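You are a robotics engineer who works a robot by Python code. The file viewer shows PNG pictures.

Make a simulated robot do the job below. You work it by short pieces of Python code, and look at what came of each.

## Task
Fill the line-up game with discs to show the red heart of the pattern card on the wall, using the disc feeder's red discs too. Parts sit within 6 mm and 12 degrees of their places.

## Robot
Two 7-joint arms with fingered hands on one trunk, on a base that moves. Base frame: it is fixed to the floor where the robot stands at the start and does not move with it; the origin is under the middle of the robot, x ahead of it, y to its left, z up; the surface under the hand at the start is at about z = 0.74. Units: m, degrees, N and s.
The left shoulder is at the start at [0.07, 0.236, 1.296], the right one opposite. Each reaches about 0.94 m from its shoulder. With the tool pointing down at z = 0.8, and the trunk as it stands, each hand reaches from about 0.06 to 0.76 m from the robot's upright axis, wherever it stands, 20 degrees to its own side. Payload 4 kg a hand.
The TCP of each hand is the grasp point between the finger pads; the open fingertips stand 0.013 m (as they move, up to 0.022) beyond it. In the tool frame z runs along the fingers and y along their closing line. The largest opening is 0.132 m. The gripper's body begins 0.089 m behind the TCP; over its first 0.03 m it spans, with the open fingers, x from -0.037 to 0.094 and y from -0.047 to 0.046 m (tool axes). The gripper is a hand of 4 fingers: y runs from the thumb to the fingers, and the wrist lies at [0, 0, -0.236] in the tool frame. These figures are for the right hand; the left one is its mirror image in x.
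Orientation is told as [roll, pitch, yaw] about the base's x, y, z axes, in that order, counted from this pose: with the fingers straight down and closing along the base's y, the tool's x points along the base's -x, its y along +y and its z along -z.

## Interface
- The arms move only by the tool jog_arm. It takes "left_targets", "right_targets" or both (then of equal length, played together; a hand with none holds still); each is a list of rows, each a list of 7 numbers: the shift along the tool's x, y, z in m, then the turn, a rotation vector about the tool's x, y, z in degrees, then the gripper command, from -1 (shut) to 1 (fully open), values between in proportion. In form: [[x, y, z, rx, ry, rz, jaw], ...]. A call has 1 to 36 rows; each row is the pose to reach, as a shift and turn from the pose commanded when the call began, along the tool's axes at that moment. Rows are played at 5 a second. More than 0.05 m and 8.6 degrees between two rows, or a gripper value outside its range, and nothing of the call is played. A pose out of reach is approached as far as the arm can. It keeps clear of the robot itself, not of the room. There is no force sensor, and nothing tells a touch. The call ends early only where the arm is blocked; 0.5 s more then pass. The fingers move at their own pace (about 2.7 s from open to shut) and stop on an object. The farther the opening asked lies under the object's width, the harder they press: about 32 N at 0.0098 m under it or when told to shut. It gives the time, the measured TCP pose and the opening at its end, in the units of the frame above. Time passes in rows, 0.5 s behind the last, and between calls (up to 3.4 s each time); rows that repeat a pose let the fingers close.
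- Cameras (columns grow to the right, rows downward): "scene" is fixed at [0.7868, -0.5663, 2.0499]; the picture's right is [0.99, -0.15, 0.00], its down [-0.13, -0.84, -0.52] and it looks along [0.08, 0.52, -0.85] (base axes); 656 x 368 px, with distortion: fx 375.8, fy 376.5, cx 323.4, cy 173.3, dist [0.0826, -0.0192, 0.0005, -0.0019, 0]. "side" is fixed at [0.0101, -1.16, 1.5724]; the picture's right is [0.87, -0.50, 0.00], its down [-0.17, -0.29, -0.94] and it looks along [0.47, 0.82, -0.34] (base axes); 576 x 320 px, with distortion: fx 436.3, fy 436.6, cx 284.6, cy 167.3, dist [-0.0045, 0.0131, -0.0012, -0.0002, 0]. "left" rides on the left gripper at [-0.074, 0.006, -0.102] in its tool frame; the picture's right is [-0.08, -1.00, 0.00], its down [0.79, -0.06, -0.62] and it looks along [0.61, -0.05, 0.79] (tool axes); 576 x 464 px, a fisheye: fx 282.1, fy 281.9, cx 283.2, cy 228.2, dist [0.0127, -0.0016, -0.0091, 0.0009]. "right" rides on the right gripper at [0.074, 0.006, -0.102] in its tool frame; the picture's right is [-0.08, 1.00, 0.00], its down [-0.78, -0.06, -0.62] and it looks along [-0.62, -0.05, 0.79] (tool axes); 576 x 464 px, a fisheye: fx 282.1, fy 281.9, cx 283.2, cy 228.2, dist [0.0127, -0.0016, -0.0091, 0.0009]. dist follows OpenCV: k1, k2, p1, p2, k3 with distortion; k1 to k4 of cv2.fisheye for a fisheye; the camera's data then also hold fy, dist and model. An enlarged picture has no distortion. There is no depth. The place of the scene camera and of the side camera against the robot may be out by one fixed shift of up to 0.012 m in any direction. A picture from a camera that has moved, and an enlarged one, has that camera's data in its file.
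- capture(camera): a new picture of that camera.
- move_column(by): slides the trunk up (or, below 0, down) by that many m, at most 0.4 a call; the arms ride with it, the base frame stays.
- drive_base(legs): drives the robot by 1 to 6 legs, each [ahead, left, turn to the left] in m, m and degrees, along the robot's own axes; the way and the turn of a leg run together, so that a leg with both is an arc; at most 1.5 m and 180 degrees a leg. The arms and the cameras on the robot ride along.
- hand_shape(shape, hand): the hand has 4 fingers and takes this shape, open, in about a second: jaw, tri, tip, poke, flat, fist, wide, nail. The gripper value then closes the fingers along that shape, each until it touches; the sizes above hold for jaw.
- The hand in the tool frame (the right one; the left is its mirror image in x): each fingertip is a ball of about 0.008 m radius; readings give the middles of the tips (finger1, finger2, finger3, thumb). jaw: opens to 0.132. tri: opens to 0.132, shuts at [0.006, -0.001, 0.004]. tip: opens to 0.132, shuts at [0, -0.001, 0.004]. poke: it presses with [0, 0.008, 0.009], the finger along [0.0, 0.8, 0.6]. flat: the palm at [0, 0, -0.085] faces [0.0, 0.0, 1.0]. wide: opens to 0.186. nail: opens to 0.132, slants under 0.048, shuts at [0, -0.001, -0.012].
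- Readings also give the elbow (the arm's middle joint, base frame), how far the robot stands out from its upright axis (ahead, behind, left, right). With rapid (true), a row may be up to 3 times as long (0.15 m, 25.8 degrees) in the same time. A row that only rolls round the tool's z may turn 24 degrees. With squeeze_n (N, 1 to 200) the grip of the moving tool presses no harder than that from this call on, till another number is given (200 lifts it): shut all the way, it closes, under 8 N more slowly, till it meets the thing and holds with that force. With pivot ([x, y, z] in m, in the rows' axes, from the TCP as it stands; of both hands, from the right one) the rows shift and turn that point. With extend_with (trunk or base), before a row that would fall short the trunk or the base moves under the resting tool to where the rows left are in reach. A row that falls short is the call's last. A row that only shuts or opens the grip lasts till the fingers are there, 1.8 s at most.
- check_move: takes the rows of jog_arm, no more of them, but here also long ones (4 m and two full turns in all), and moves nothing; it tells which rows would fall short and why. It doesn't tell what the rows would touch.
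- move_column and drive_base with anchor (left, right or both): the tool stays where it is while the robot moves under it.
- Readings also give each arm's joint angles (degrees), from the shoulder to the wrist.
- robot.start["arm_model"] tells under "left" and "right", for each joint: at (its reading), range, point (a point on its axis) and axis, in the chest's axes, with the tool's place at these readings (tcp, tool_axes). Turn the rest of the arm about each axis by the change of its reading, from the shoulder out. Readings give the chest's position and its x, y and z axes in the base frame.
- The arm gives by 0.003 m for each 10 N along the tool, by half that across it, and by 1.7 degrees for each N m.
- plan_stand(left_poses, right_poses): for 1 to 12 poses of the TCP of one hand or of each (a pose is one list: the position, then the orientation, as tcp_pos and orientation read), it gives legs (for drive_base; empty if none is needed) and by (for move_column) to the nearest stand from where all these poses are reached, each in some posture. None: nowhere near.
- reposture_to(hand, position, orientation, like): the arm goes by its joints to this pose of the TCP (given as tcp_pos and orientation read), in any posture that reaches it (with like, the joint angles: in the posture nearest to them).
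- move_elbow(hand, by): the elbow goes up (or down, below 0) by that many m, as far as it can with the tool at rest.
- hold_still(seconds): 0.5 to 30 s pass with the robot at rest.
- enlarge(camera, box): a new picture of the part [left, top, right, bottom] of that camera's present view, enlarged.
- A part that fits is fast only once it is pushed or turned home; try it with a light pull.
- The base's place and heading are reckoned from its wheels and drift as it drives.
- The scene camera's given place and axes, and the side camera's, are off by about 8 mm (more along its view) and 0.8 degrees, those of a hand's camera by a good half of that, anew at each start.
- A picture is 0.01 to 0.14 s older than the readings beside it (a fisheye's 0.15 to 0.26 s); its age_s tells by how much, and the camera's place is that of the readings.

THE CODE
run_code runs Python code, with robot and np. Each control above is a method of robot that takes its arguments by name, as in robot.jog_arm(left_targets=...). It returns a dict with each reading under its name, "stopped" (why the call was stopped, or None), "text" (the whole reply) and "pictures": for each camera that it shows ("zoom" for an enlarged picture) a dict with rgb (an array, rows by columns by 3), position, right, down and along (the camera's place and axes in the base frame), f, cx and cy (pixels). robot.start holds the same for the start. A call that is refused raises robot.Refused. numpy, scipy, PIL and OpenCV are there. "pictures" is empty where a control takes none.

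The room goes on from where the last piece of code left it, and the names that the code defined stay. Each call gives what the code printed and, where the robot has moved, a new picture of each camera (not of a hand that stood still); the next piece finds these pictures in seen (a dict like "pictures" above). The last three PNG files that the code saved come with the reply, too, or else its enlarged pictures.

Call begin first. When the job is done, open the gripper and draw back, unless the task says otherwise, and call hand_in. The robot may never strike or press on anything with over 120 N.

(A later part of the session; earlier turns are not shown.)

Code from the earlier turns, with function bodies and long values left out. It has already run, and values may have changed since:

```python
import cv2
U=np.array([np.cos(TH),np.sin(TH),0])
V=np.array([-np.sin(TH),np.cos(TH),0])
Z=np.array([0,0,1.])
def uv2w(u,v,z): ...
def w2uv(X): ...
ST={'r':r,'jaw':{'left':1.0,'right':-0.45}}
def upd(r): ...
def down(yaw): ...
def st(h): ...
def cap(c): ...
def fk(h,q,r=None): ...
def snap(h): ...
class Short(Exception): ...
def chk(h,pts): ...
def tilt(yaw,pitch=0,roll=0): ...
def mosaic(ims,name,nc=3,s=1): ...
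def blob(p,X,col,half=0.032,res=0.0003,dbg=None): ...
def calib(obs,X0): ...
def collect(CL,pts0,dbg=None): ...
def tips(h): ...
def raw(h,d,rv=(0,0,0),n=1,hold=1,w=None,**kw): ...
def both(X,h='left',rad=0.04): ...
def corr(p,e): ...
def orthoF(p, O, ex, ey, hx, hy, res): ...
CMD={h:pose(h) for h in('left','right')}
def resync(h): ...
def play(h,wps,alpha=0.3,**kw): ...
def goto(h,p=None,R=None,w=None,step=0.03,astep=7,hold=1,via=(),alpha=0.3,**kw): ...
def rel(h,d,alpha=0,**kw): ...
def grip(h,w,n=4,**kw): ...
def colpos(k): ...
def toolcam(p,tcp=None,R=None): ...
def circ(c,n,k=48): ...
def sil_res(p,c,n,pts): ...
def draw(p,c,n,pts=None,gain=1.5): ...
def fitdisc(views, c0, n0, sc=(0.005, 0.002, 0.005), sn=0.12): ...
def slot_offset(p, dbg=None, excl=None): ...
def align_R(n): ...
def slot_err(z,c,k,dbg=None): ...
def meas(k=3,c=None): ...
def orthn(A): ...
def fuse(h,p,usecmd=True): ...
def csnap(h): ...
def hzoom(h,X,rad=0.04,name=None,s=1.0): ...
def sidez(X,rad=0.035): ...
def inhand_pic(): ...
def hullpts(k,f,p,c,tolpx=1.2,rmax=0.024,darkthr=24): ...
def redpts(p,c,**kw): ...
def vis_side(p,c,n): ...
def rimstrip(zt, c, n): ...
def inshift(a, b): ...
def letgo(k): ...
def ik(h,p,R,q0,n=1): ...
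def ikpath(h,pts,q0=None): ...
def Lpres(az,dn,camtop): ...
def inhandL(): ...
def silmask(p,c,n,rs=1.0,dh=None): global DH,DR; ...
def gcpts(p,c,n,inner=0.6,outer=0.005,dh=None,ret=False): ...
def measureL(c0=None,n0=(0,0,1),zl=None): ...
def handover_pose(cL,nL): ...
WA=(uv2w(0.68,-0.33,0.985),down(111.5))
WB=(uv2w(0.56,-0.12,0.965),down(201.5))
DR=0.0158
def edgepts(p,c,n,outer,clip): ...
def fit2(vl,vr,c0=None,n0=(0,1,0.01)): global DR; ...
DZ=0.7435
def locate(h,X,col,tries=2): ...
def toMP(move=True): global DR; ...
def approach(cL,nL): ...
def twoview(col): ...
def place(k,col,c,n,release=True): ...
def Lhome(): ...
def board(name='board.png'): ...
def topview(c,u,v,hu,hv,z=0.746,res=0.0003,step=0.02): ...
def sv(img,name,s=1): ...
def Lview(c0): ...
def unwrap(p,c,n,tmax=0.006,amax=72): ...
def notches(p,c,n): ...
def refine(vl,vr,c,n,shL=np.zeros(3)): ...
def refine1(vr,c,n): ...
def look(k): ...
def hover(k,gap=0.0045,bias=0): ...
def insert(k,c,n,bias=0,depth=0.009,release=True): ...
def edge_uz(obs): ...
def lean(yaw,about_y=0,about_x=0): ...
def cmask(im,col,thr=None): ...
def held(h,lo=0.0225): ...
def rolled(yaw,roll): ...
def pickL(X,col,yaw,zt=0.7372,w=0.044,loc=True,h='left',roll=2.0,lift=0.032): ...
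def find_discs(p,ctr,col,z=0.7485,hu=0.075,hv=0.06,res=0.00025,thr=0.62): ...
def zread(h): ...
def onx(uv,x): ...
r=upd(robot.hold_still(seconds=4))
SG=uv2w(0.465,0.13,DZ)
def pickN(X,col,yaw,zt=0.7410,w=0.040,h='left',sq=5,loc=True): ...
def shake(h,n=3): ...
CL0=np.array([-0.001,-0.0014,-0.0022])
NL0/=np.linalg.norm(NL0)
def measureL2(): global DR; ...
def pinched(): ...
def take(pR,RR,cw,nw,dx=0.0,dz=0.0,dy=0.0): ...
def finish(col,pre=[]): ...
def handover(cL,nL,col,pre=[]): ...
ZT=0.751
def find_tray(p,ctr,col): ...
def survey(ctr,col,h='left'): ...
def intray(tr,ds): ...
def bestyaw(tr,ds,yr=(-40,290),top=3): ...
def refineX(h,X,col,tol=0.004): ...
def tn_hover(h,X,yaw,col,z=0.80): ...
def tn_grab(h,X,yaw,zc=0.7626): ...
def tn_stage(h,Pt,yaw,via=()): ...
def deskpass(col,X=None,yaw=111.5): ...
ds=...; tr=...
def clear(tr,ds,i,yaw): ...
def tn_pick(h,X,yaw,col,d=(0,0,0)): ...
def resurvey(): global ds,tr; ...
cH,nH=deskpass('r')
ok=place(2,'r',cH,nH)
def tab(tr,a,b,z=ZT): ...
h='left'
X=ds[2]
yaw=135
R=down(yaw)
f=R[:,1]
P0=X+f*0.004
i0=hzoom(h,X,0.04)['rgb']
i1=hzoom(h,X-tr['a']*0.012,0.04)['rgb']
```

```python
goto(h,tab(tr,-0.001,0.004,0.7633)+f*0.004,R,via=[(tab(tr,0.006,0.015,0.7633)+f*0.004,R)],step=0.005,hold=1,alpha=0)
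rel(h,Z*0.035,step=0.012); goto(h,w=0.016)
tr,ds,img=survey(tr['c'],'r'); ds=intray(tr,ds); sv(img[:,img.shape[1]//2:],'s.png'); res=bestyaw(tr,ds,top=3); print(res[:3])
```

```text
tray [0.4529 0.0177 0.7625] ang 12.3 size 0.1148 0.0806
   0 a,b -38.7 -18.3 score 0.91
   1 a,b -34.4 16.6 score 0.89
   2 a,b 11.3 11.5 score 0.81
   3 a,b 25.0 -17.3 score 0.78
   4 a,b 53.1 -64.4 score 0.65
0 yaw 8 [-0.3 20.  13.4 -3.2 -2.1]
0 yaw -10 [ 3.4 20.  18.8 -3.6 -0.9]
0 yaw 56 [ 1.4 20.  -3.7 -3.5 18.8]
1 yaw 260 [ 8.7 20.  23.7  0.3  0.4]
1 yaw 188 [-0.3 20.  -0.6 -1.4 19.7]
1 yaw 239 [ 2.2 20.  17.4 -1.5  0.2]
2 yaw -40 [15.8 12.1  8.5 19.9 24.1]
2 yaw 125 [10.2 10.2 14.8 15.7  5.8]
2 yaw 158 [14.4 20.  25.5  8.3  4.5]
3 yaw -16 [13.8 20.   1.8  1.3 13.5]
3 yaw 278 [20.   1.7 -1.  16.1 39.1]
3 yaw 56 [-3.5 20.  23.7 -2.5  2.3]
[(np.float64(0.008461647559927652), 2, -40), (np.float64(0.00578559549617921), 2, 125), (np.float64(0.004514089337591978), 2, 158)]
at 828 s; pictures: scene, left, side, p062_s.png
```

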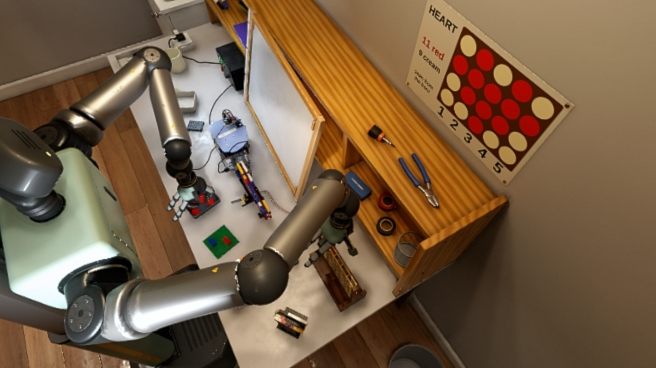

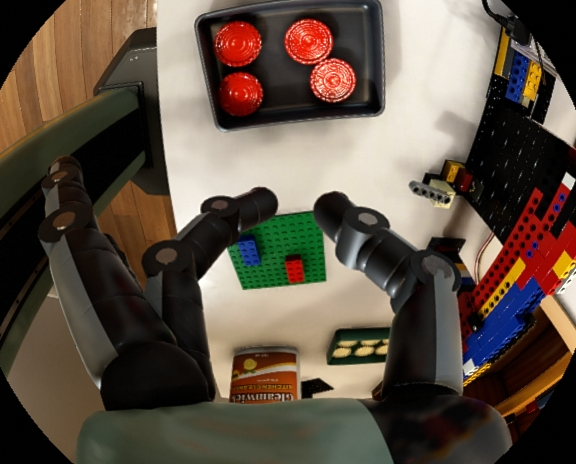

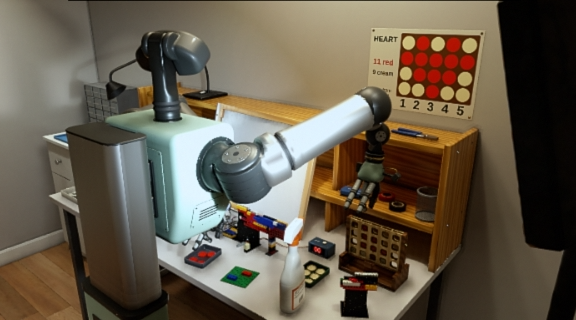

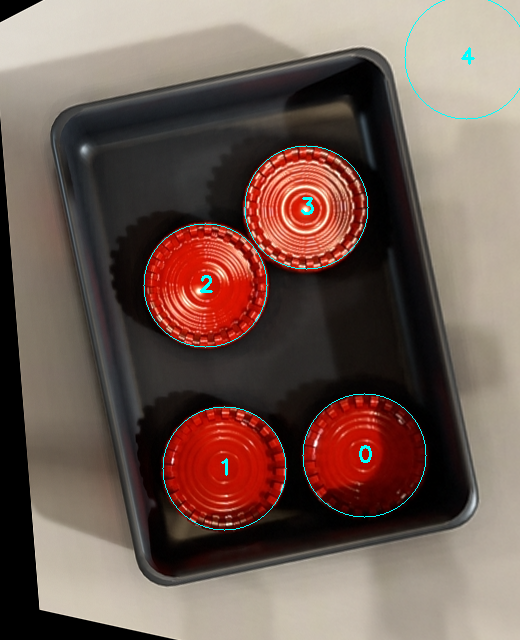

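```python
tn_pick('left',ds[2],125,'r')
tn_stage('left',SG,111.5)
cH,nH=deskpass('r')
ok=place(4,'r',cH,nH)
if ok: resurvey()
```

```text
refine [-1.5  0.6] score 0.78
  refine [-1.  0.] score 0.78
  z 0.7694 0.7631 0.7634 w 0.0112 0.0112 [[-0.0235, 0.0814, 0.0022], [0.0006, 0.014, 0.0049], [0.0232, 0.0833, 0.0008], [-0.0001, -0.0165, 0.0049]]
  w 0.0112  w 0.0112  w 0.0112  disc at [0.4688 0.1278 0.7435] d 0.0320 0.0326 sol 1.00
  disc at [0.4698 0.1276 0.7435] d 0.0318 0.0342 sol 1.00
  pick z 0.7390 0.7411 width 0.0244 0.0244 [[-0.0233, 0.0831, 0.0009], [-0.0003, 0.0182, -0.0112], [0.0234, 0.0865, -0.0003], [0.0004, -0.0241, -0.0124]]
  w 0.0244  L disc [-0.0019 -0.0013 -0.002 ] [-0.0226 -0.0106  0.9997] res 0.05 360
  w 0.0194Traceback (most recent call last):
  File "code106", line 3, in <module>
    cH,nH=deskpass('r')
          ~~~~~~~~^^^^^
  File "code98", line 12, in deskpass
    return handover(cL,nL,col,[im])
  File "code91", line 21, in handover
    goto('left',np.r_[CMD['left'][0][:2],0.83],step=0.02); held('left',0.02)
                                                           ~~~~^^^^^^^^^^^^^
  File "code77", line 3, in held
    if w<lo: raise Exception('disc lost')
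             ^^^^^^^^^^^^^^^^^^^^^^^^^^^^
Exception: disc lost
at 853 s; pictures: scene, left, side, p063_b.png
```

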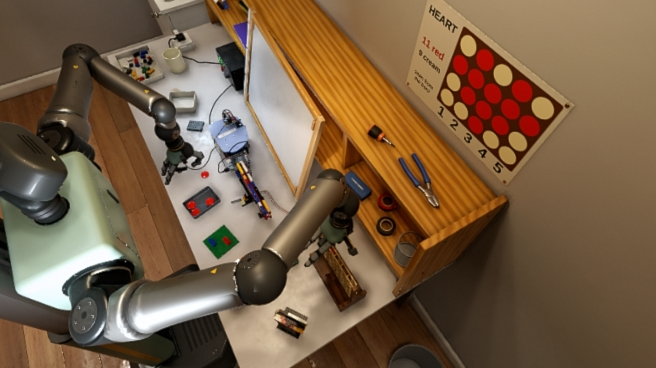

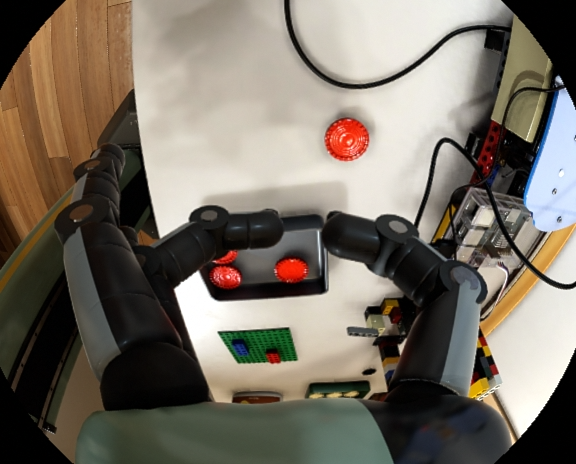

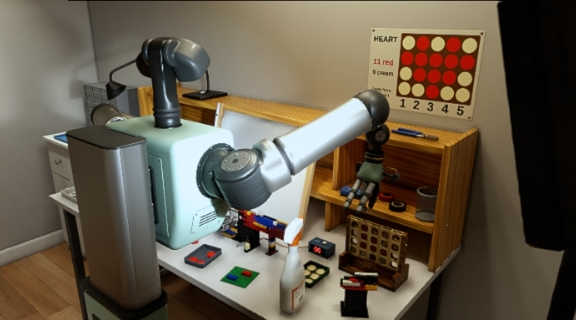

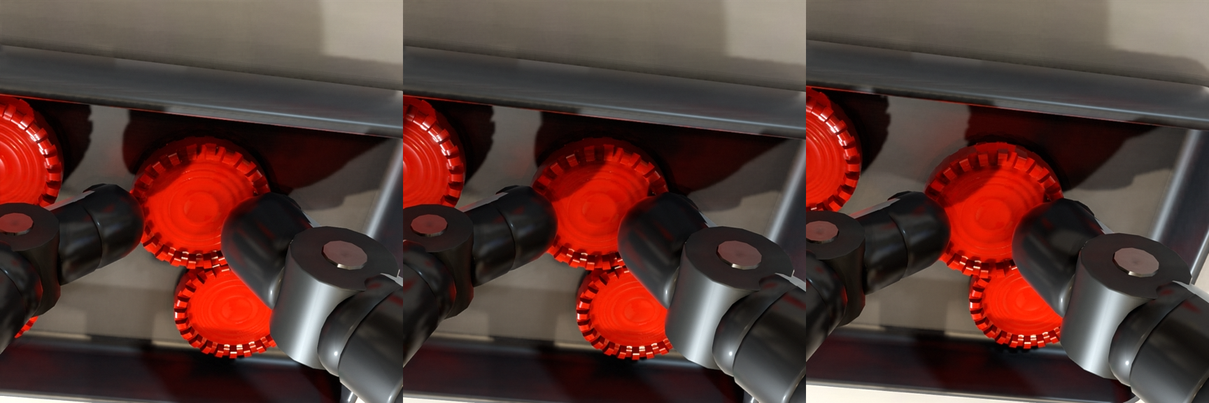

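```python
print(CL0,NL0)
def measL(sc=(0.003,0.003,0.0005)):
    global DR
    DR=0.01525; zlt=toolcam(inhandL()); c,n=CL0.copy(),NL0.copy()
    for it in range(2):
        _,k=gcpts(zlt,c,n,inner=0.6,outer=0.003,ret=True)
        f=cv2.GaussianBlur(np.asarray(zlt['rgb']).astype(np.float32),(0,0),0.8); core=np.median(f[silmask(zlt,c,n,0.6)].max(1)); k&=f.max(2)>0.4*core
        pts=hullpts(k,f,zlt,c,rmax=0.03)
        fl=fitdisc([(zlt,pts,1e-5)],CL0,NL0,sc=sc,sn=0.02); c,n=fl[0][1:3]
    rs=np.median(np.abs(sil_res(zlt,c,n,pts))); im=draw(zlt,c,n,pts,1.1); DR=0.0155
    print('  pre',np.round(c*1000,1),'res %.2f'%(rs*1000)); return c,rs,im
goto('left',w=0.040,hold=3)
X=locate('left',uv2w(0.495,0.135,DZ),'r')
R=down(111.5); off=R@np.array([0,0.0005,0])
goto('left',np.r_[X[:2],0.785],R,hold=2); X=locate('left',X,'r')
goto('left',np.r_[X[:2],0.756]+off,R,step=0.012,hold=2); X=(X+2*locate('left',X,'r'))/3
goto('left',np.r_[X[:2],0.7415]+off,R,step=0.005,hold=2,alpha=0); print(zread('left'))
c,rs,im=measL(); sv(im,'a.png')
```

```text
[-0.001  -0.0014 -0.0022] [-0.025   0.      0.9997]
  disc at [0.507  0.1349 0.7435] d 0.0314 0.0323 sol 1.00
  disc at [0.5073 0.1358 0.7435] d 0.0315 0.0327 sol 1.00
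  disc at [0.5074 0.1361 0.7435] d 0.0313 0.0335 sol 1.00
0.7421942699897279
  pre [-1.2 -0.7 -2.1] res 0.07
at 859 s; pictures: scene, left, side, p064_a.png
```

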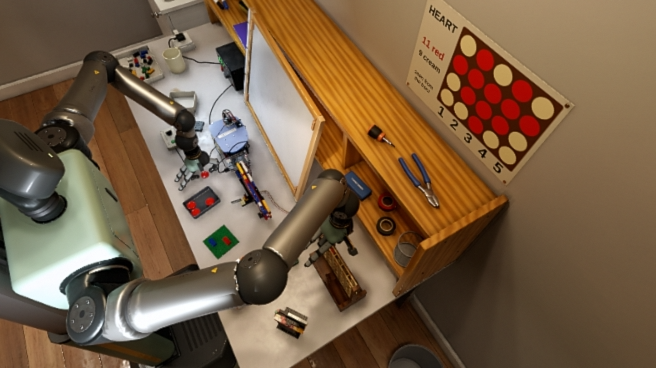

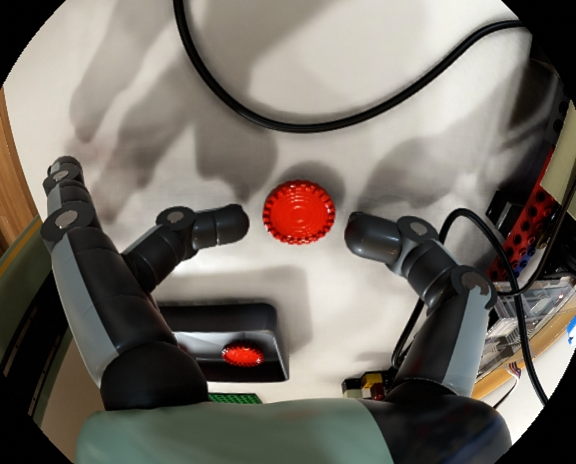

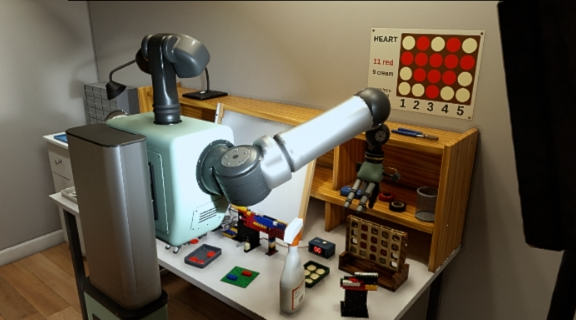

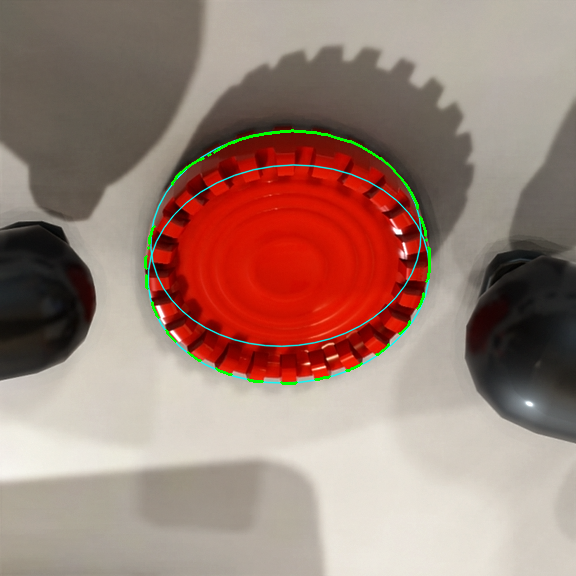

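```python
def centre_grab(zt=0.7410):
    for i in range(3):
        c,rs,im=measL(); ex=c[0]-0.0001-0.77*(c[2]+0.002)*0.5
        if abs(ex)<0.0006 or rs>0.0003: break
        goto('left',np.r_[(CMD['left'][0]+CMD['left'][1][:,0]*ex)[:2],zt],hold=2,alpha=0)
    z0=zread('left'); r=grip('left',0.012,n=3,squeeze_n=5); w1=r['left_width']
    r=rel('left',Z*0.014,step=0.007,hold=3); print('  pick z %.4f'%z0,'width',w1,r['left_width']); held('left',0.018)
    return im
im0=centre_grab(); cL,nL,im=measureL2()
r=upd(robot.hold_still(seconds=2)); print(r['left_width']); cL,nL,im=measureL2(); sv(im,'a.png')
```

```text
pre [-1.1 -0.7 -1.9] res 0.07
  pre [ 0.7 -1.2 -2.3] res 0.07
  pre [ 0.4 -0.8 -2.3] res 0.06
  pick z 0.7407 width 0.0235 0.0122
  w 0.0122Traceback (most recent call last):
  File "code108", line 9, in <module>
    im0=centre_grab(); cL,nL,im=measureL2()
  File "code108", line 7, in centre_grab
    r=rel('left',Z*0.014,step=0.007,hold=3); print('  pick z %.4f'%z0,'width',w1,r['left_width']); held('left',0.018)
                                                                                                   ~~~~^^^^^^^^^^^^^^
  File "code77", line 3, in held
    if w<lo: raise Exception('disc lost')
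             ^^^^^^^^^^^^^^^^^^^^^^^^^^^^
Exception: disc lost
at 864 s; pictures: scene, left, side, 1280_zoom.png, 1282_zoom.png, 1284_zoom.png
```

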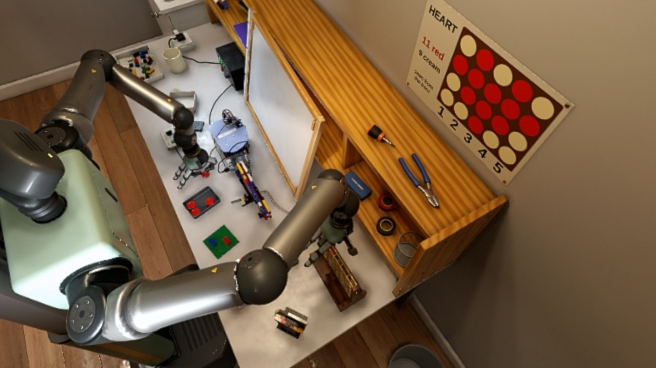

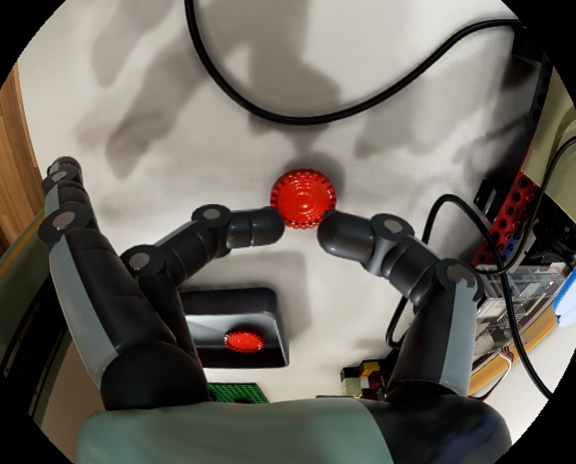

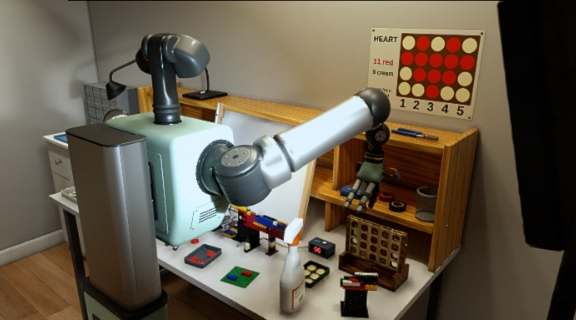

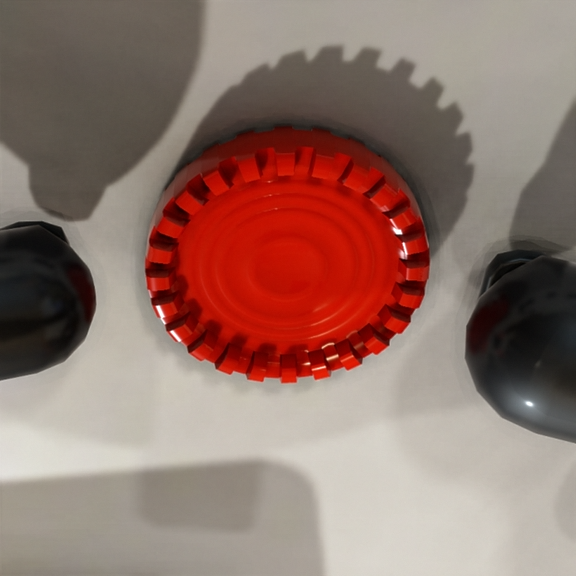

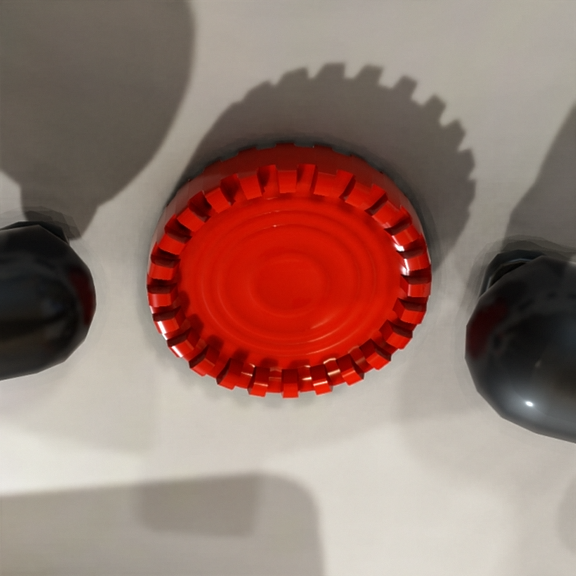

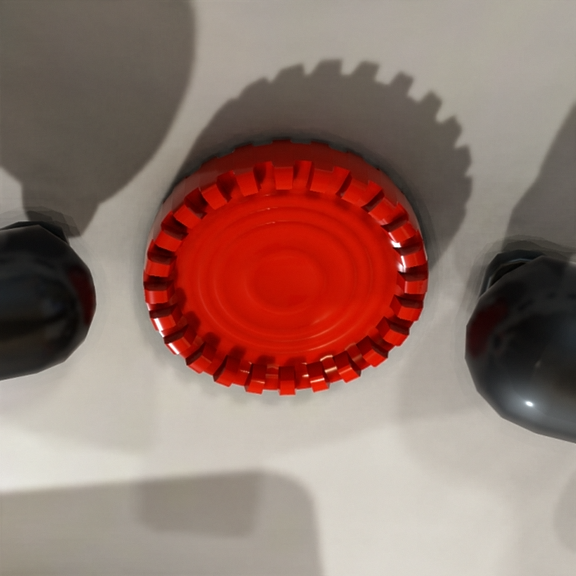

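```python
def testpick(X,zt,sq=5,yaw=111.5,col='r',wait=3):
    R=down(yaw); off=R@np.array([0,0.0005,0])
    goto('left',np.r_[X[:2],0.758]+off,R,w=0.040,step=0.012,hold=4); X=locate('left',X,col)
    goto('left',np.r_[X[:2],zt]+off,R,step=0.005,hold=2,alpha=0)
    for i in range(3):
        c,rs,im=measL(sc=(0.003,0.003,0.001)); ex=c[0]
        if abs(ex)<0.0008 or rs>0.0003: break
        goto('left',np.r_[(CMD['left'][0]+CMD['left'][1][:,0]*ex*0.7)[:2],zt],hold=2,alpha=0)
    z0=zread('left'); r=grip('left',0.012,n=3,squeeze_n=sq); ws=[r['left_width']]; ims=[inhandL()['rgb']]
    r=rel('left',Z*0.008,step=0.004,hold=2); ws.append(r['left_width']); ims.append(inhandL()['rgb'])
    for i in range(wait):
        r=upd(robot.hold_still(seconds=1.5)); ws.append(r['left_width'])
    ims.append(inhandL()['rgb'])
    print('  z %.4f'%z0,ws,r['left_fingertips']); mosaic(ims,'a.png',3,0.8); return X
X=testpick(X,0.7421)
sv(sidez(X+Z*0.01,0.035),'b.png')
```

```text
disc at [0.5102 0.1361 0.7435] d 0.0313 0.0334 sol 1.00
  pre [-0.2 -1.  -1.6] res 0.07
  z 0.7412 [0.024, 0.024, 0.024, 0.024, 0.024] [[-0.0236, 0.0815, 0.0019], [0.0005, 0.0203, -0.0114], [0.0231, 0.0849, 0.0002], [0.0002, -0.0242, -0.0125]]
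at 873 s; pictures: scene, left, side, p065_a.png, p066_b.png
```

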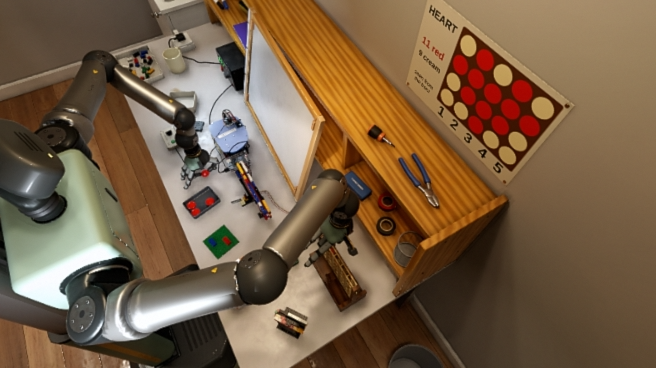

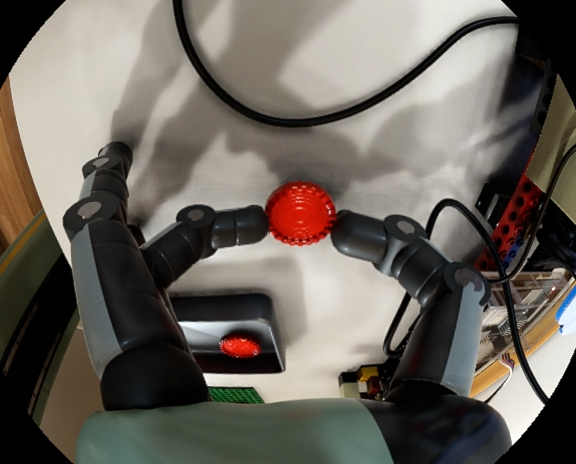

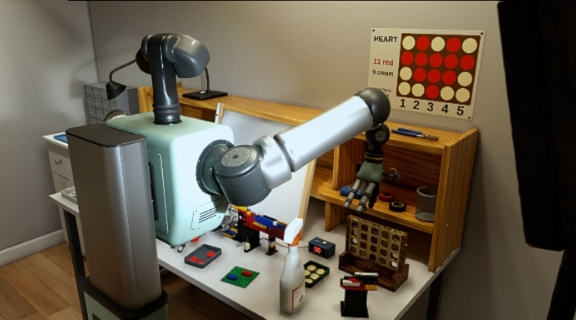

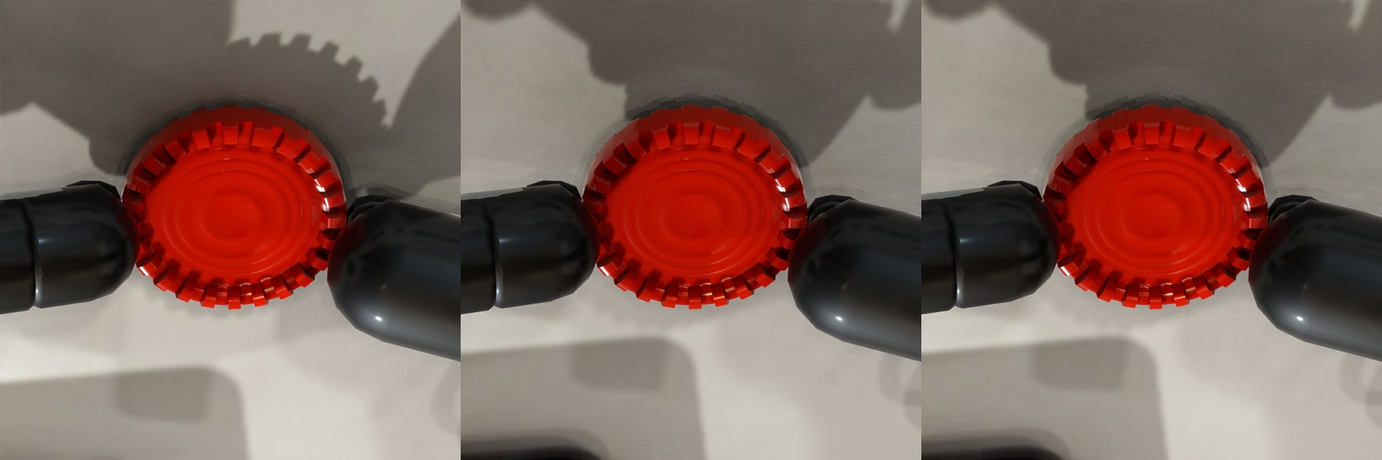

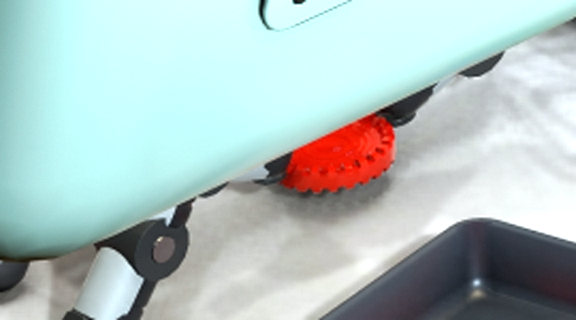

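```python
def stress():
    w0=ST['r']['left_width']; p,R=CMD['left']
    goto('left',p+Z*0.006,R,via=[(p+Z*0.012,R),(p,R),(p+Z*0.012-U*0.012,R),(p+V*0.008,R)],step=0.02,hold=2,alpha=0)
    w1=ST['r']['left_width']; print('  stress',w0,w1)
    return w1>0.0225 and abs(w1-w0)<0.0005
if stress():
    cL,nL,im=measureL2(); cH,nH=handover(cL,nL,'r',[im])
    ok=place(4,'r',cH,nH)
    if ok: resurvey()
```

```text
stress 0.024 0.024
  L disc [-0.001  -0.0015 -0.0021] [-0.016   0.013   0.9998] res 0.04 383
  w 0.024  w 0.024  w 0.024  R width 0.0016 L 0.0237
  pinched? (array([0.002 , 0.0011, 0.013 ]), array([0.0214, 0.9993, 0.0318]), 95)
R disc [0.0001 0.0007 0.0127] [0.0087 0.9986 0.0531] cost 15.3 Lshift [ 2.3  1.1 -1.7] res [0.1, 0.06]
  notch fit (array([0.0001, 0.0007, 0.0127]), array([0.0087, 0.9986, 0.0531]), 106)
  hover [ 0.4 -0.2 10. ] 106  hover [ 0.1 -0.2  7. ] 109  hover [ 0.6 -0.3  4.4] 104  hover [ 0.3 -0.2  4.4] 104 tilt [0.  0.1]
  depth -0.0015 err [-0.6  0.7  1.8] lag 0.3 shift [0.   0.   0.98] tilt [0.  0.2] 109
  depth 0.0035 err [-0.3  0.5 -2.8] lag 0.7 shift [0.   0.   0.97] tilt [0.  0.1] 107
  depth 0.0090 err [-0.5  0.3 -8.6] lag 0.4 shift [0.   0.   0.94] tilt [0.1 0.1] 112
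True {1: 'c', 2: 'crrr', 3: 'rrr', 4: 'crr', 5: ''}
tray [0.4526 0.0174 0.7625] ang 12.3 size 0.1146 0.0804
   0 a,b -38.7 -18.3 score 0.92
   1 a,b -34.4 16.6 score 0.91
   2 a,b 24.6 -17.0 score 0.87
   3 a,b 54.5 -64.2 score 0.60
0 yaw 8 [-0.3 20.  13.3 -3.2 -2. ]
0 yaw -10 [ 3.4 20.  18.7 -3.6 -1. ]
1 yaw 260 [ 8.7 20.  23.6  0.2  0.4]
1 yaw 188 [-0.3 20.  -0.7 -1.5 19.8]
2 yaw -16 [20.  20.   2.2  1.6 13.5]
2 yaw 278 [20.  20.  -0.7 16.4 38.7]
[(np.float64(0.0015684742089268726), 2, -16), (np.float64(0.00023671600554674502), 1, 260), (np.float64(-0.0006673678187079056), 2, 278)]
at 921 s; pictures: scene, right, left, side, p067_a.png, p068_ins.png, p069_s.png
```

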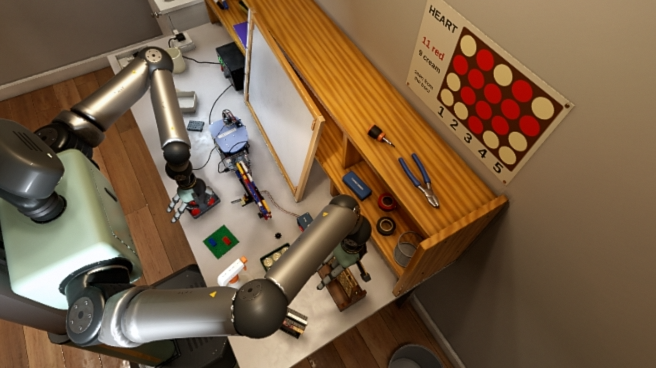

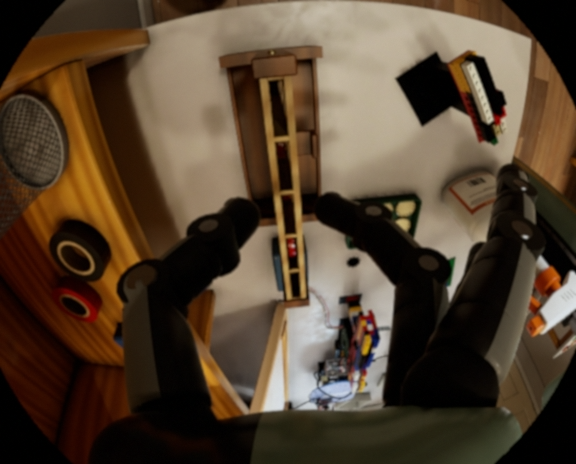

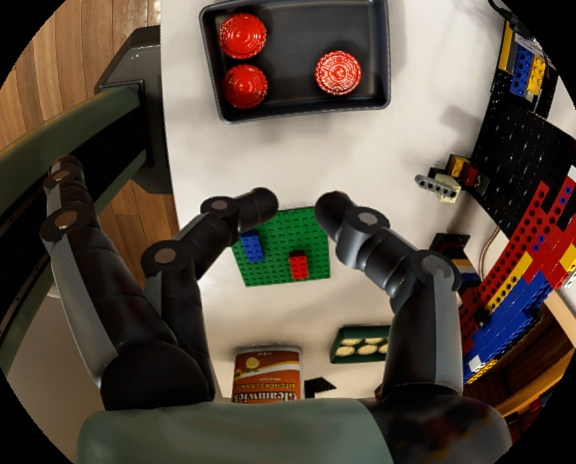

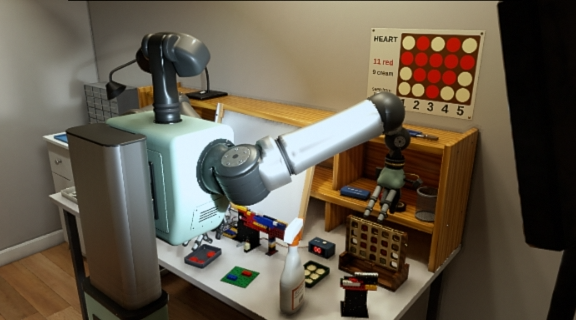

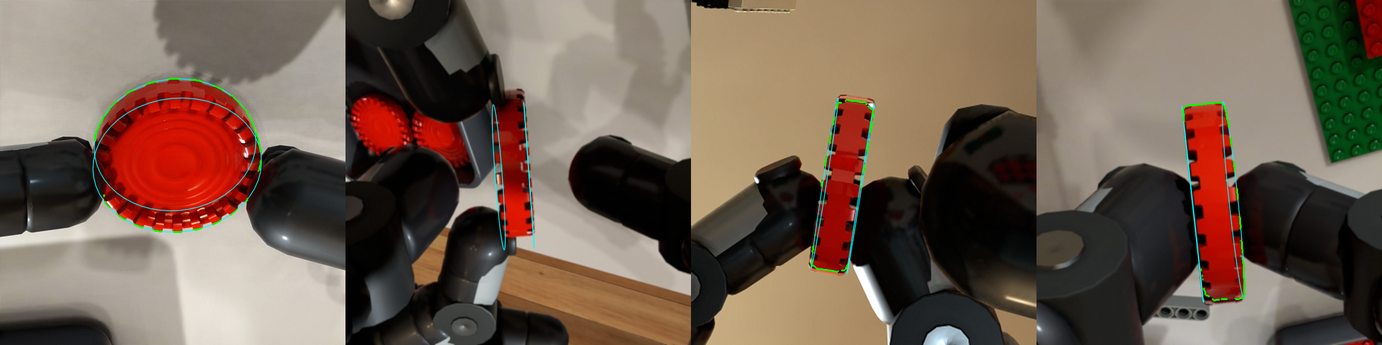

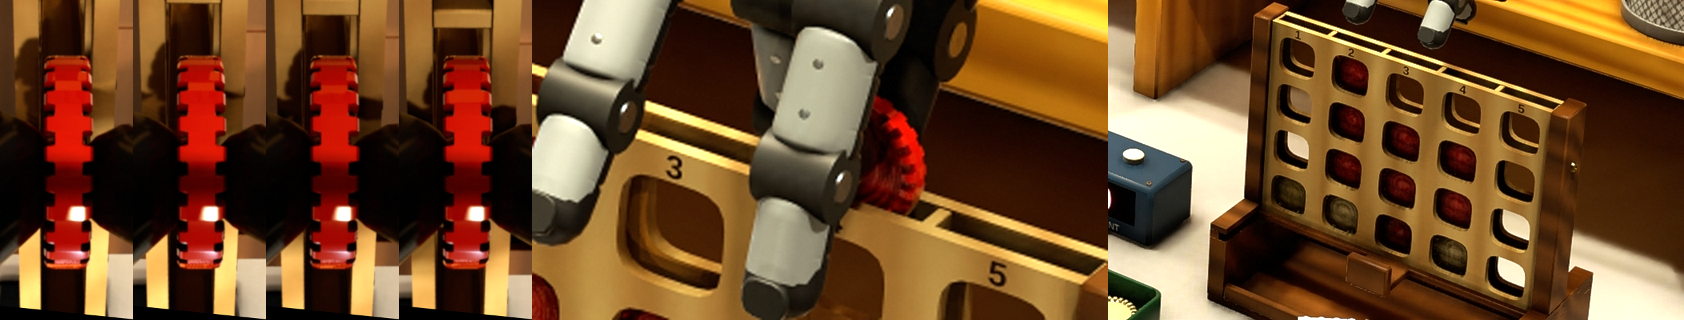

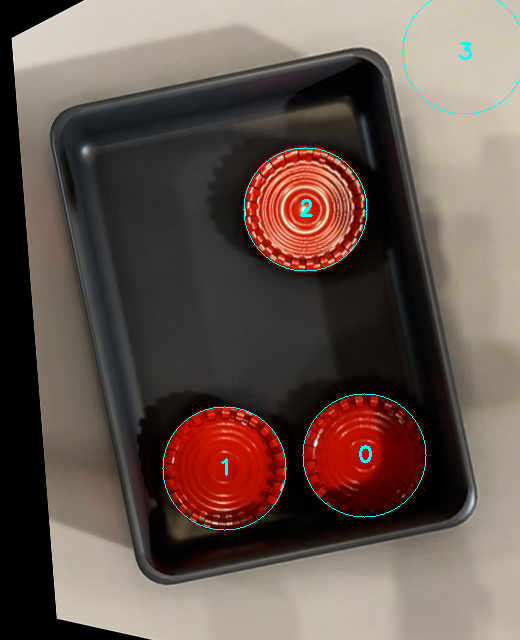

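```python
def drag(h,X,T,yaw,z=0.7635,via=None,fo=0.004):
    R=down(yaw); f=R[:,1]; P0=np.r_[X[:2],0]+f*fo
    goto(h,P0+Z*0.80,R,w=0.004,hold=2,via=[(P0+Z*max(0.83,CMD[h][0][2]),R)])
    goto(h,P0+Z*0.771,R,step=0.008,hold=1); goto(h,P0+Z*z,R,step=0.003,hold=1,alpha=0); z0=zread(h)
    vv=[] if via is None else [(np.r_[via[:2],z]+f*fo,R)]
    goto(h,np.r_[T[:2],z]+f*fo,R,via=vv,step=0.004,hold=1,alpha=0); print('  drag z %.4f %.4f'%(z0,zread(h)))
    rel(h,Z*0.035,step=0.012); goto(h,w=0.016)
def deskpick(X,col,yaw=111.5,zt=0.7418):
    R=down(yaw); off=R@np.array([0,0.0005,0])
    goto('left',np.r_[X[:2],0.785],R,w=0.040,hold=3); X=locate('left',X,col)
    for tr_ in range(3):
        goto('left',np.r_[X[:2],0.758]+off,R,w=0.040,step=0.012,hold=2+2*(tr_>0)); X=locate('left',X,col)
        goto('left',np.r_[X[:2],zt]+off,R,step=0.005,hold=2,alpha=0); zc=zt
        for i in range(3):
            z0=zread('left'); c,rs,im=measL(sc=(0.003,0.003,0.001)); ex=c[0]*(rs<0.0003); ez=0.7414-z0
            if abs(ex)<0.0009 and abs(ez)<0.0007: break
            zc+=np.clip(ez*0.7,-0.001,0.001)*(abs(ez)>=0.0007)
            goto('left',np.r_[(CMD['left'][0]+CMD['left'][1][:,0]*ex*0.7)[:2],zc],hold=2,alpha=0)
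        r=grip('left',0.012,n=3,squeeze_n=5); w1=r['left_width']
        r=rel('left',Z*0.008,step=0.004,hold=3); w2=r['left_width']; print('  z %.4f'%z0,w1,w2)
        if w2>0.0225 and stress(): return X
        if ST['r']['left_width']>0.018:
            goto('left',np.r_[X[:2],0.7425]+off,R,step=0.004,hold=1,alpha=0); grip('left',0.040,n=2)
    raise Exception('no stable desk pick')
def deskpass(col,X=None,yaw=111.5):
    X=SG if X is None else X
    upd(robot.hand_shape(shape='nail',hand='left'))
    deskpick(X,col,yaw)
    cL,nL,im=measureL2()
    return handover(cL,nL,col,[im])
drag('left',ds[2],tab(tr,0.003,-0.001),110)
tr,ds,img=survey(tr['c'],'r'); ds=intray(tr,ds); sv(img[:,img.shape[1]//2:],'s.png'); res=bestyaw(tr,ds,yr=(60,200),top=2); print(res[:3])
```

```text
drag z 0.7643 0.7634
tray [0.4501 0.0183 0.7625] ang 12.5 size 0.1147 0.0805
   0 a,b -38.5 -18.3 score 0.91
   1 a,b -34.6 16.7 score 0.90
   2 a,b 10.1 -4.9 score 0.84
   3 a,b 39.5 -62.6 score 0.56
0 yaw 60 [ 2.3 20.  -4.8 -3.1 18. ]
0 yaw 174 [20.   3.4 -9.1 14.9 50.8]
1 yaw 186 [ 0.1 20.  -1.6 -1.4 18.9]
1 yaw 78 [20.   8.  -6.3 19.5 47.4]
2 yaw 60 [17.2 20.  11.8 10.2 11.1]
2 yaw 147 [14.5 20.  12.6 21.9  9.3]
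[(np.float64(0.01022167495291847), 2, 60), (np.float64(0.00928898590583968), 2, 147), (np.float64(-0.0015690116830854896), 1, 186)]
at 931 s; pictures: scene, side, p070_s.png
```

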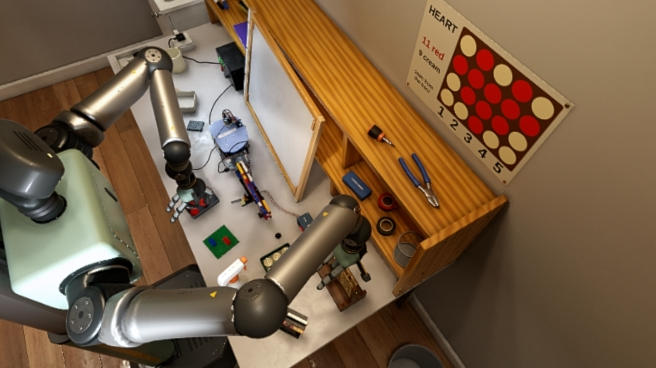

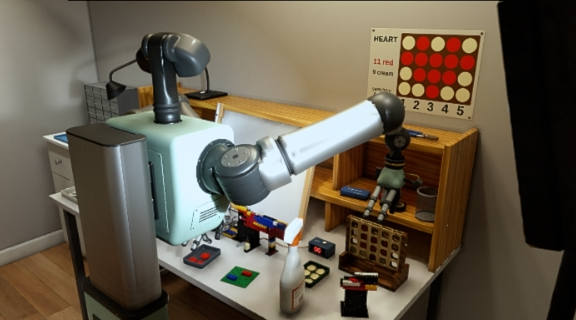

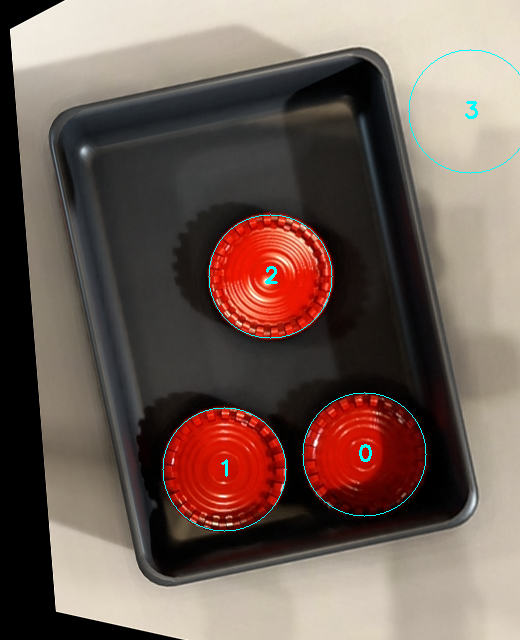

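```python
tn_pick('left',ds[2],145,'r')
tn_stage('left',SG,111.5)
cH,nH=deskpass('r')
ok=place(4,'r',cH,nH)
if ok: resurvey()
```

```text
refine [-1.1  0.5] score 0.80
  refine [-1.3  0.2] score 0.76
  z 0.7696 0.7624 0.7628 w 0.0139 0.0138 [[-0.0237, 0.082, 0.0015], [0.0006, 0.0145, 0.0044], [0.0226, 0.0823, 0.0011], [-0.0005, -0.0159, 0.004]]
  w 0.0138  w 0.0138  w 0.0138  disc at [0.4638 0.1289 0.7435] d 0.0315 0.0327 sol 1.00
  disc at [0.4644 0.1292 0.7435] d 0.0314 0.0333 sol 1.00
  pre [-0.7 -0.1 -1.5] res 0.08
  pre [ 0.2 -0.3 -2. ] res 0.08
  z 0.7414 0.0235 0.0232
  stress 0.0232 0.0232
  L disc [-0.0003 -0.002  -0.0018] [-0.0102 -0.0066  0.9999] res 0.05 350
  w 0.0232  w 0.0235  w 0.0235  R width 0.0028 L 0.0233
  pinched? (array([ 0.002 , -0.0004,  0.013 ]), array([-0.0005,  0.9997, -0.0246]), 99)
R disc [ 0.0003 -0.0013  0.0143] [0.0029 0.9976 0.0693] cost 10.6 Lshift [ 0.   1.1 -2.5] res [0.05, 0.06]
  notch fit (array([ 0.0003, -0.0014,  0.0143]), array([-0.003 ,  0.9971,  0.0763]), 116)
  hover [-0.1  0.3  9.7] 131  hover [-0.9  0.9  7.5] 134  hover [-0.  0.  4.] 131 tilt [0.2 0.1]
  depth -0.0015 err [ 0.2 -0.8  1.2] lag -0.3 shift [-0.2   0.    0.94] tilt [0.6 0.1] 123
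  depth 0.0035 err [-0.1 -0.2 -4. ] lag -0.4 shift [-0.2   0.    0.92] tilt [0.5 0.2] 121
  depth 0.0090 err [  0.3  -0.1 -10.1] lag -1.1 shift [-0.2   0.    0.86] tilt [0.6 0.2] 117
True {1: 'c', 2: 'crrr', 3: 'rrr', 4: 'crrr', 5: ''}
tray [0.4489 0.0178 0.7625] ang 12.5 size 0.1146 0.0803
   0 a,b -38.5 -18.2 score 0.92
   1 a,b -34.6 16.7 score 0.91
   2 a,b 54.1 -64.1 score 0.60
0 yaw 8 [-0.2 20.  13.5 -3.2 -2.1]
0 yaw -10 [ 3.7 20.  18.9 -3.5 -0.8]
1 yaw 260 [ 8.4 20.  23.3  0.1  0.6]
1 yaw 188 [-0.2 20.  -1.  -1.7 19.6]
[(np.float64(7.753293759494087e-05), 1, 260), (np.float64(-0.0016888343883126287), 1, 188), (np.float64(-0.0031878877794999615), 0, 8)]
at 1005 s; pictures: scene, side, p072_a.png, p073_ins.png, p074_s.png
```

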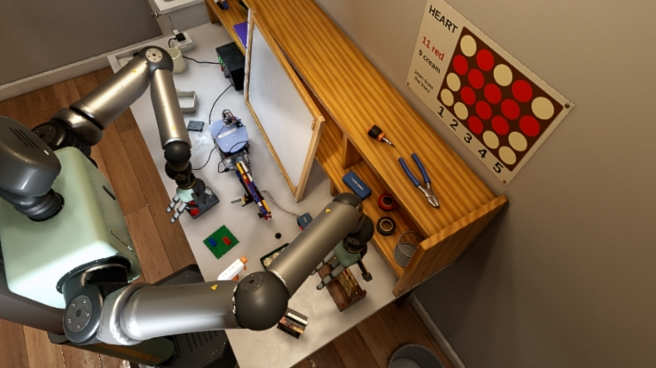

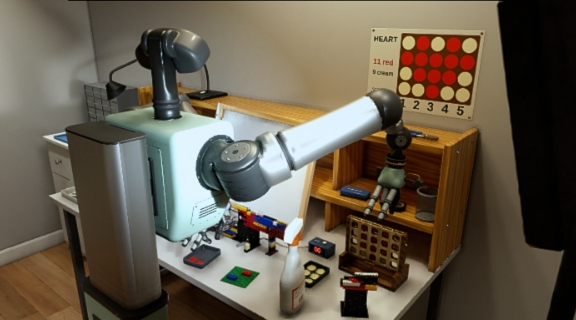

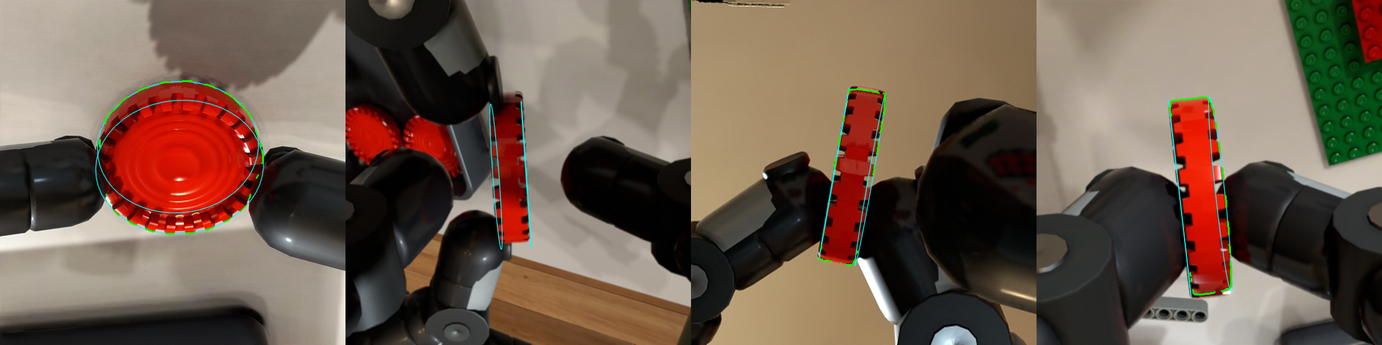

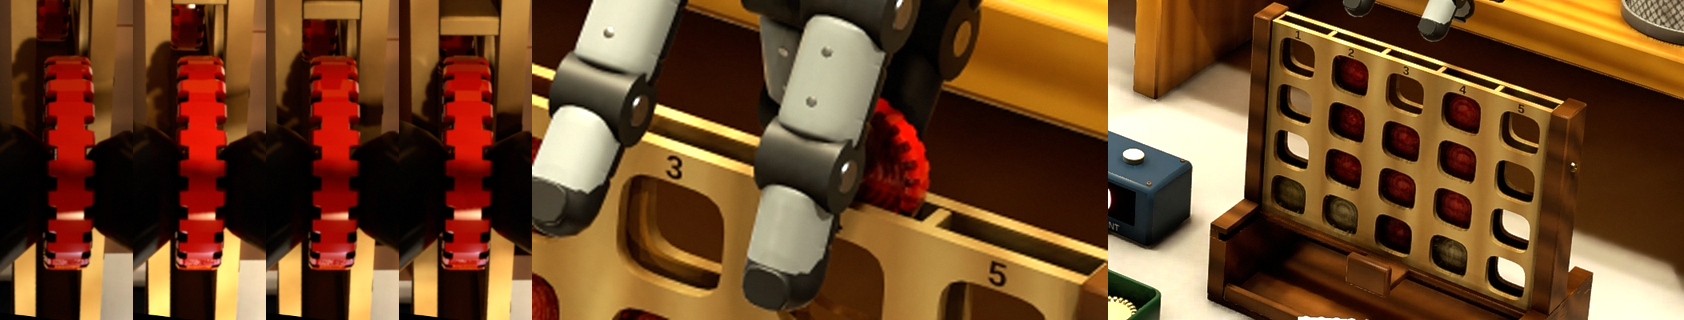

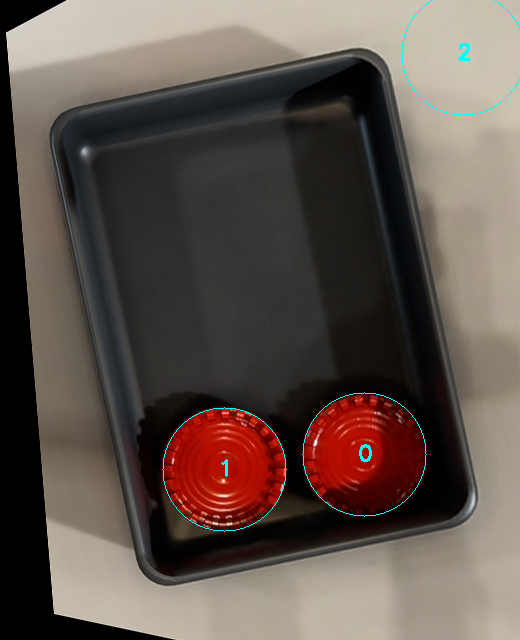

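```python
print(w2uv(WA[0]),w2uv(WB[0]))
for yaw in (-10,20,60,111,150):
    for (u,v) in ((0.572,-0.353),(0.64,-0.353)):
        t=chk('left',[(uv2w(0.55,-0.22,0.9),down(yaw)),(uv2w(u,v,0.85),down(yaw)),(uv2w(u,v,0.7626),down(yaw))]); print(yaw,u,t[:230].replace('\n',' '))
Lhome()
goto('right',uv2w(0.606,-0.274,0.87),down(111.5),w=0.016,via=[WA,(uv2w(0.62,-0.274,0.97),down(111.5))],hold=2); st('right')
p=hzoom('right',uv2w(0.606,-0.336,0.755),0.08)
trc,d1=find_tray(p,uv2w(0.606,-0.336,0.755),'c'); dc,d2=find_discs(p,trc['c'],'c',z=ZT,hu=0.08,hv=0.065,thr=0.45)
print('tray',w2uv(trc['c']),'ang %.1f'%np.degrees(np.arctan2(trc['a']@V,trc['a']@U)),'size %.4f %.4f'%(trc['L'],trc['W']))
for i,(X,s) in enumerate(dc): print('  ',i,'a,b %.1f %.1f'%(1000*(X-trc['c'])@trc['a'],1000*(X-trc['c'])@trc['b']),'score %.2f'%s)
sv(np.hstack([d1,d2]),'a.png')
```

```text
[ 0.68  -0.33   0.985] [ 0.56  -0.12   0.965]
-10 0.572 every row is in reach left fingertips at the last pose, as now bent (base frame): [[0.701, -0.024, 0.774], [0.663, -0.103, 0.757], [0.656, -0.014, 0.775], [0.657, -0.137, 0.758]]
-10 0.64 every row is in reach left fingertips at the last pose, as now bent (base frame): [[0.764, 0.001, 0.774], [0.726, -0.079, 0.758], [0.719, 0.011, 0.775], [0.72, -0.112, 0.758]]
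20 0.572 every row is in reach left fingertips at the last pose, as now bent (base frame): [[0.648, -0.016, 0.774], [0.655, -0.104, 0.757], [0.604, -0.03, 0.774], [0.666, -0.136, 0.758]]
20 0.64 every row is in reach left fingertips at the last pose, as now bent (base frame): [[0.711, 0.008, 0.774], [0.718, -0.079, 0.758], [0.667, -0.005, 0.775], [0.73, -0.111, 0.758]]
60 0.572 every row is in reach left fingertips at the last pose, as now bent (base frame): [[0.584, -0.048, 0.773], [0.646, -0.111, 0.757], [0.56, -0.087, 0.774], [0.676, -0.128, 0.758]]
60 0.64 every row is in reach left fingertips at the last pose, as now bent (base frame): [[0.648, -0.024, 0.774], [0.71, -0.086, 0.757], [0.623, -0.062, 0.774], [0.739, -0.103, 0.759]]
111 0.572 every row is in reach left fingertips at the last pose, as now bent (base frame): [[0.558, -0.133, 0.773], [0.645, -0.125, 0.757], [0.572, -0.177, 0.774], [0.677, -0.113, 0.758]]
111 0.64 every row is in reach left fingertips at the last pose, as now bent (base frame): [[0.621, -0.109, 0.773], [0.709, -0.1, 0.757], [0.635, -0.152, 0.774], [0.74, -0.088, 0.759]]
150 0.572 every row is in reach left fingertips at the last pose, as now bent (base frame): [[0.589, -0.195, 0.773], [0.652, -0.133, 0.757], [0.628, -0.22, 0.774], [0.669, -0.103, 0.758]]
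150 0.64 every row is in reach left fingertips at the last pose, as now bent (base frame): [[0.653, -0.17, 0.773], [0.716, -0.108, 0.757], [0.692, -0.195, 0.774], [0.733, -0.079, 0.759]]
right t 1010.7 pos [0.6648, -0.0325, 0.8704] uv [ 0.6066 -0.2739  0.8704] ori [-0.1, -0.1, 111.6] w 0.0156 q [103.1, 21.4, -117.2, 111.2, -64.6, 3.4, -1.8] elb [ 0.5482 -0.5287  1.3045]
tray [ 0.6072 -0.3425  0.7625] ang 1.2 size 0.1151 0.0842
   0 a,b 34.7 17.4 score 0.96
   1 a,b 0.4 15.9 score 0.95
   2 a,b -34.8 15.3 score 0.93
   3 a,b -37.0 -19.6 score 0.91
   4 a,b 35.0 -17.6 score 0.78
   5 a,b -0.0 -18.6 score 0.72
   6 a,b -65.1 52.7 score 0.58
   7 a,b 67.4 50.0 score 0.56
at 1011 s; pictures: scene, right, left, side, p075_a.png
```

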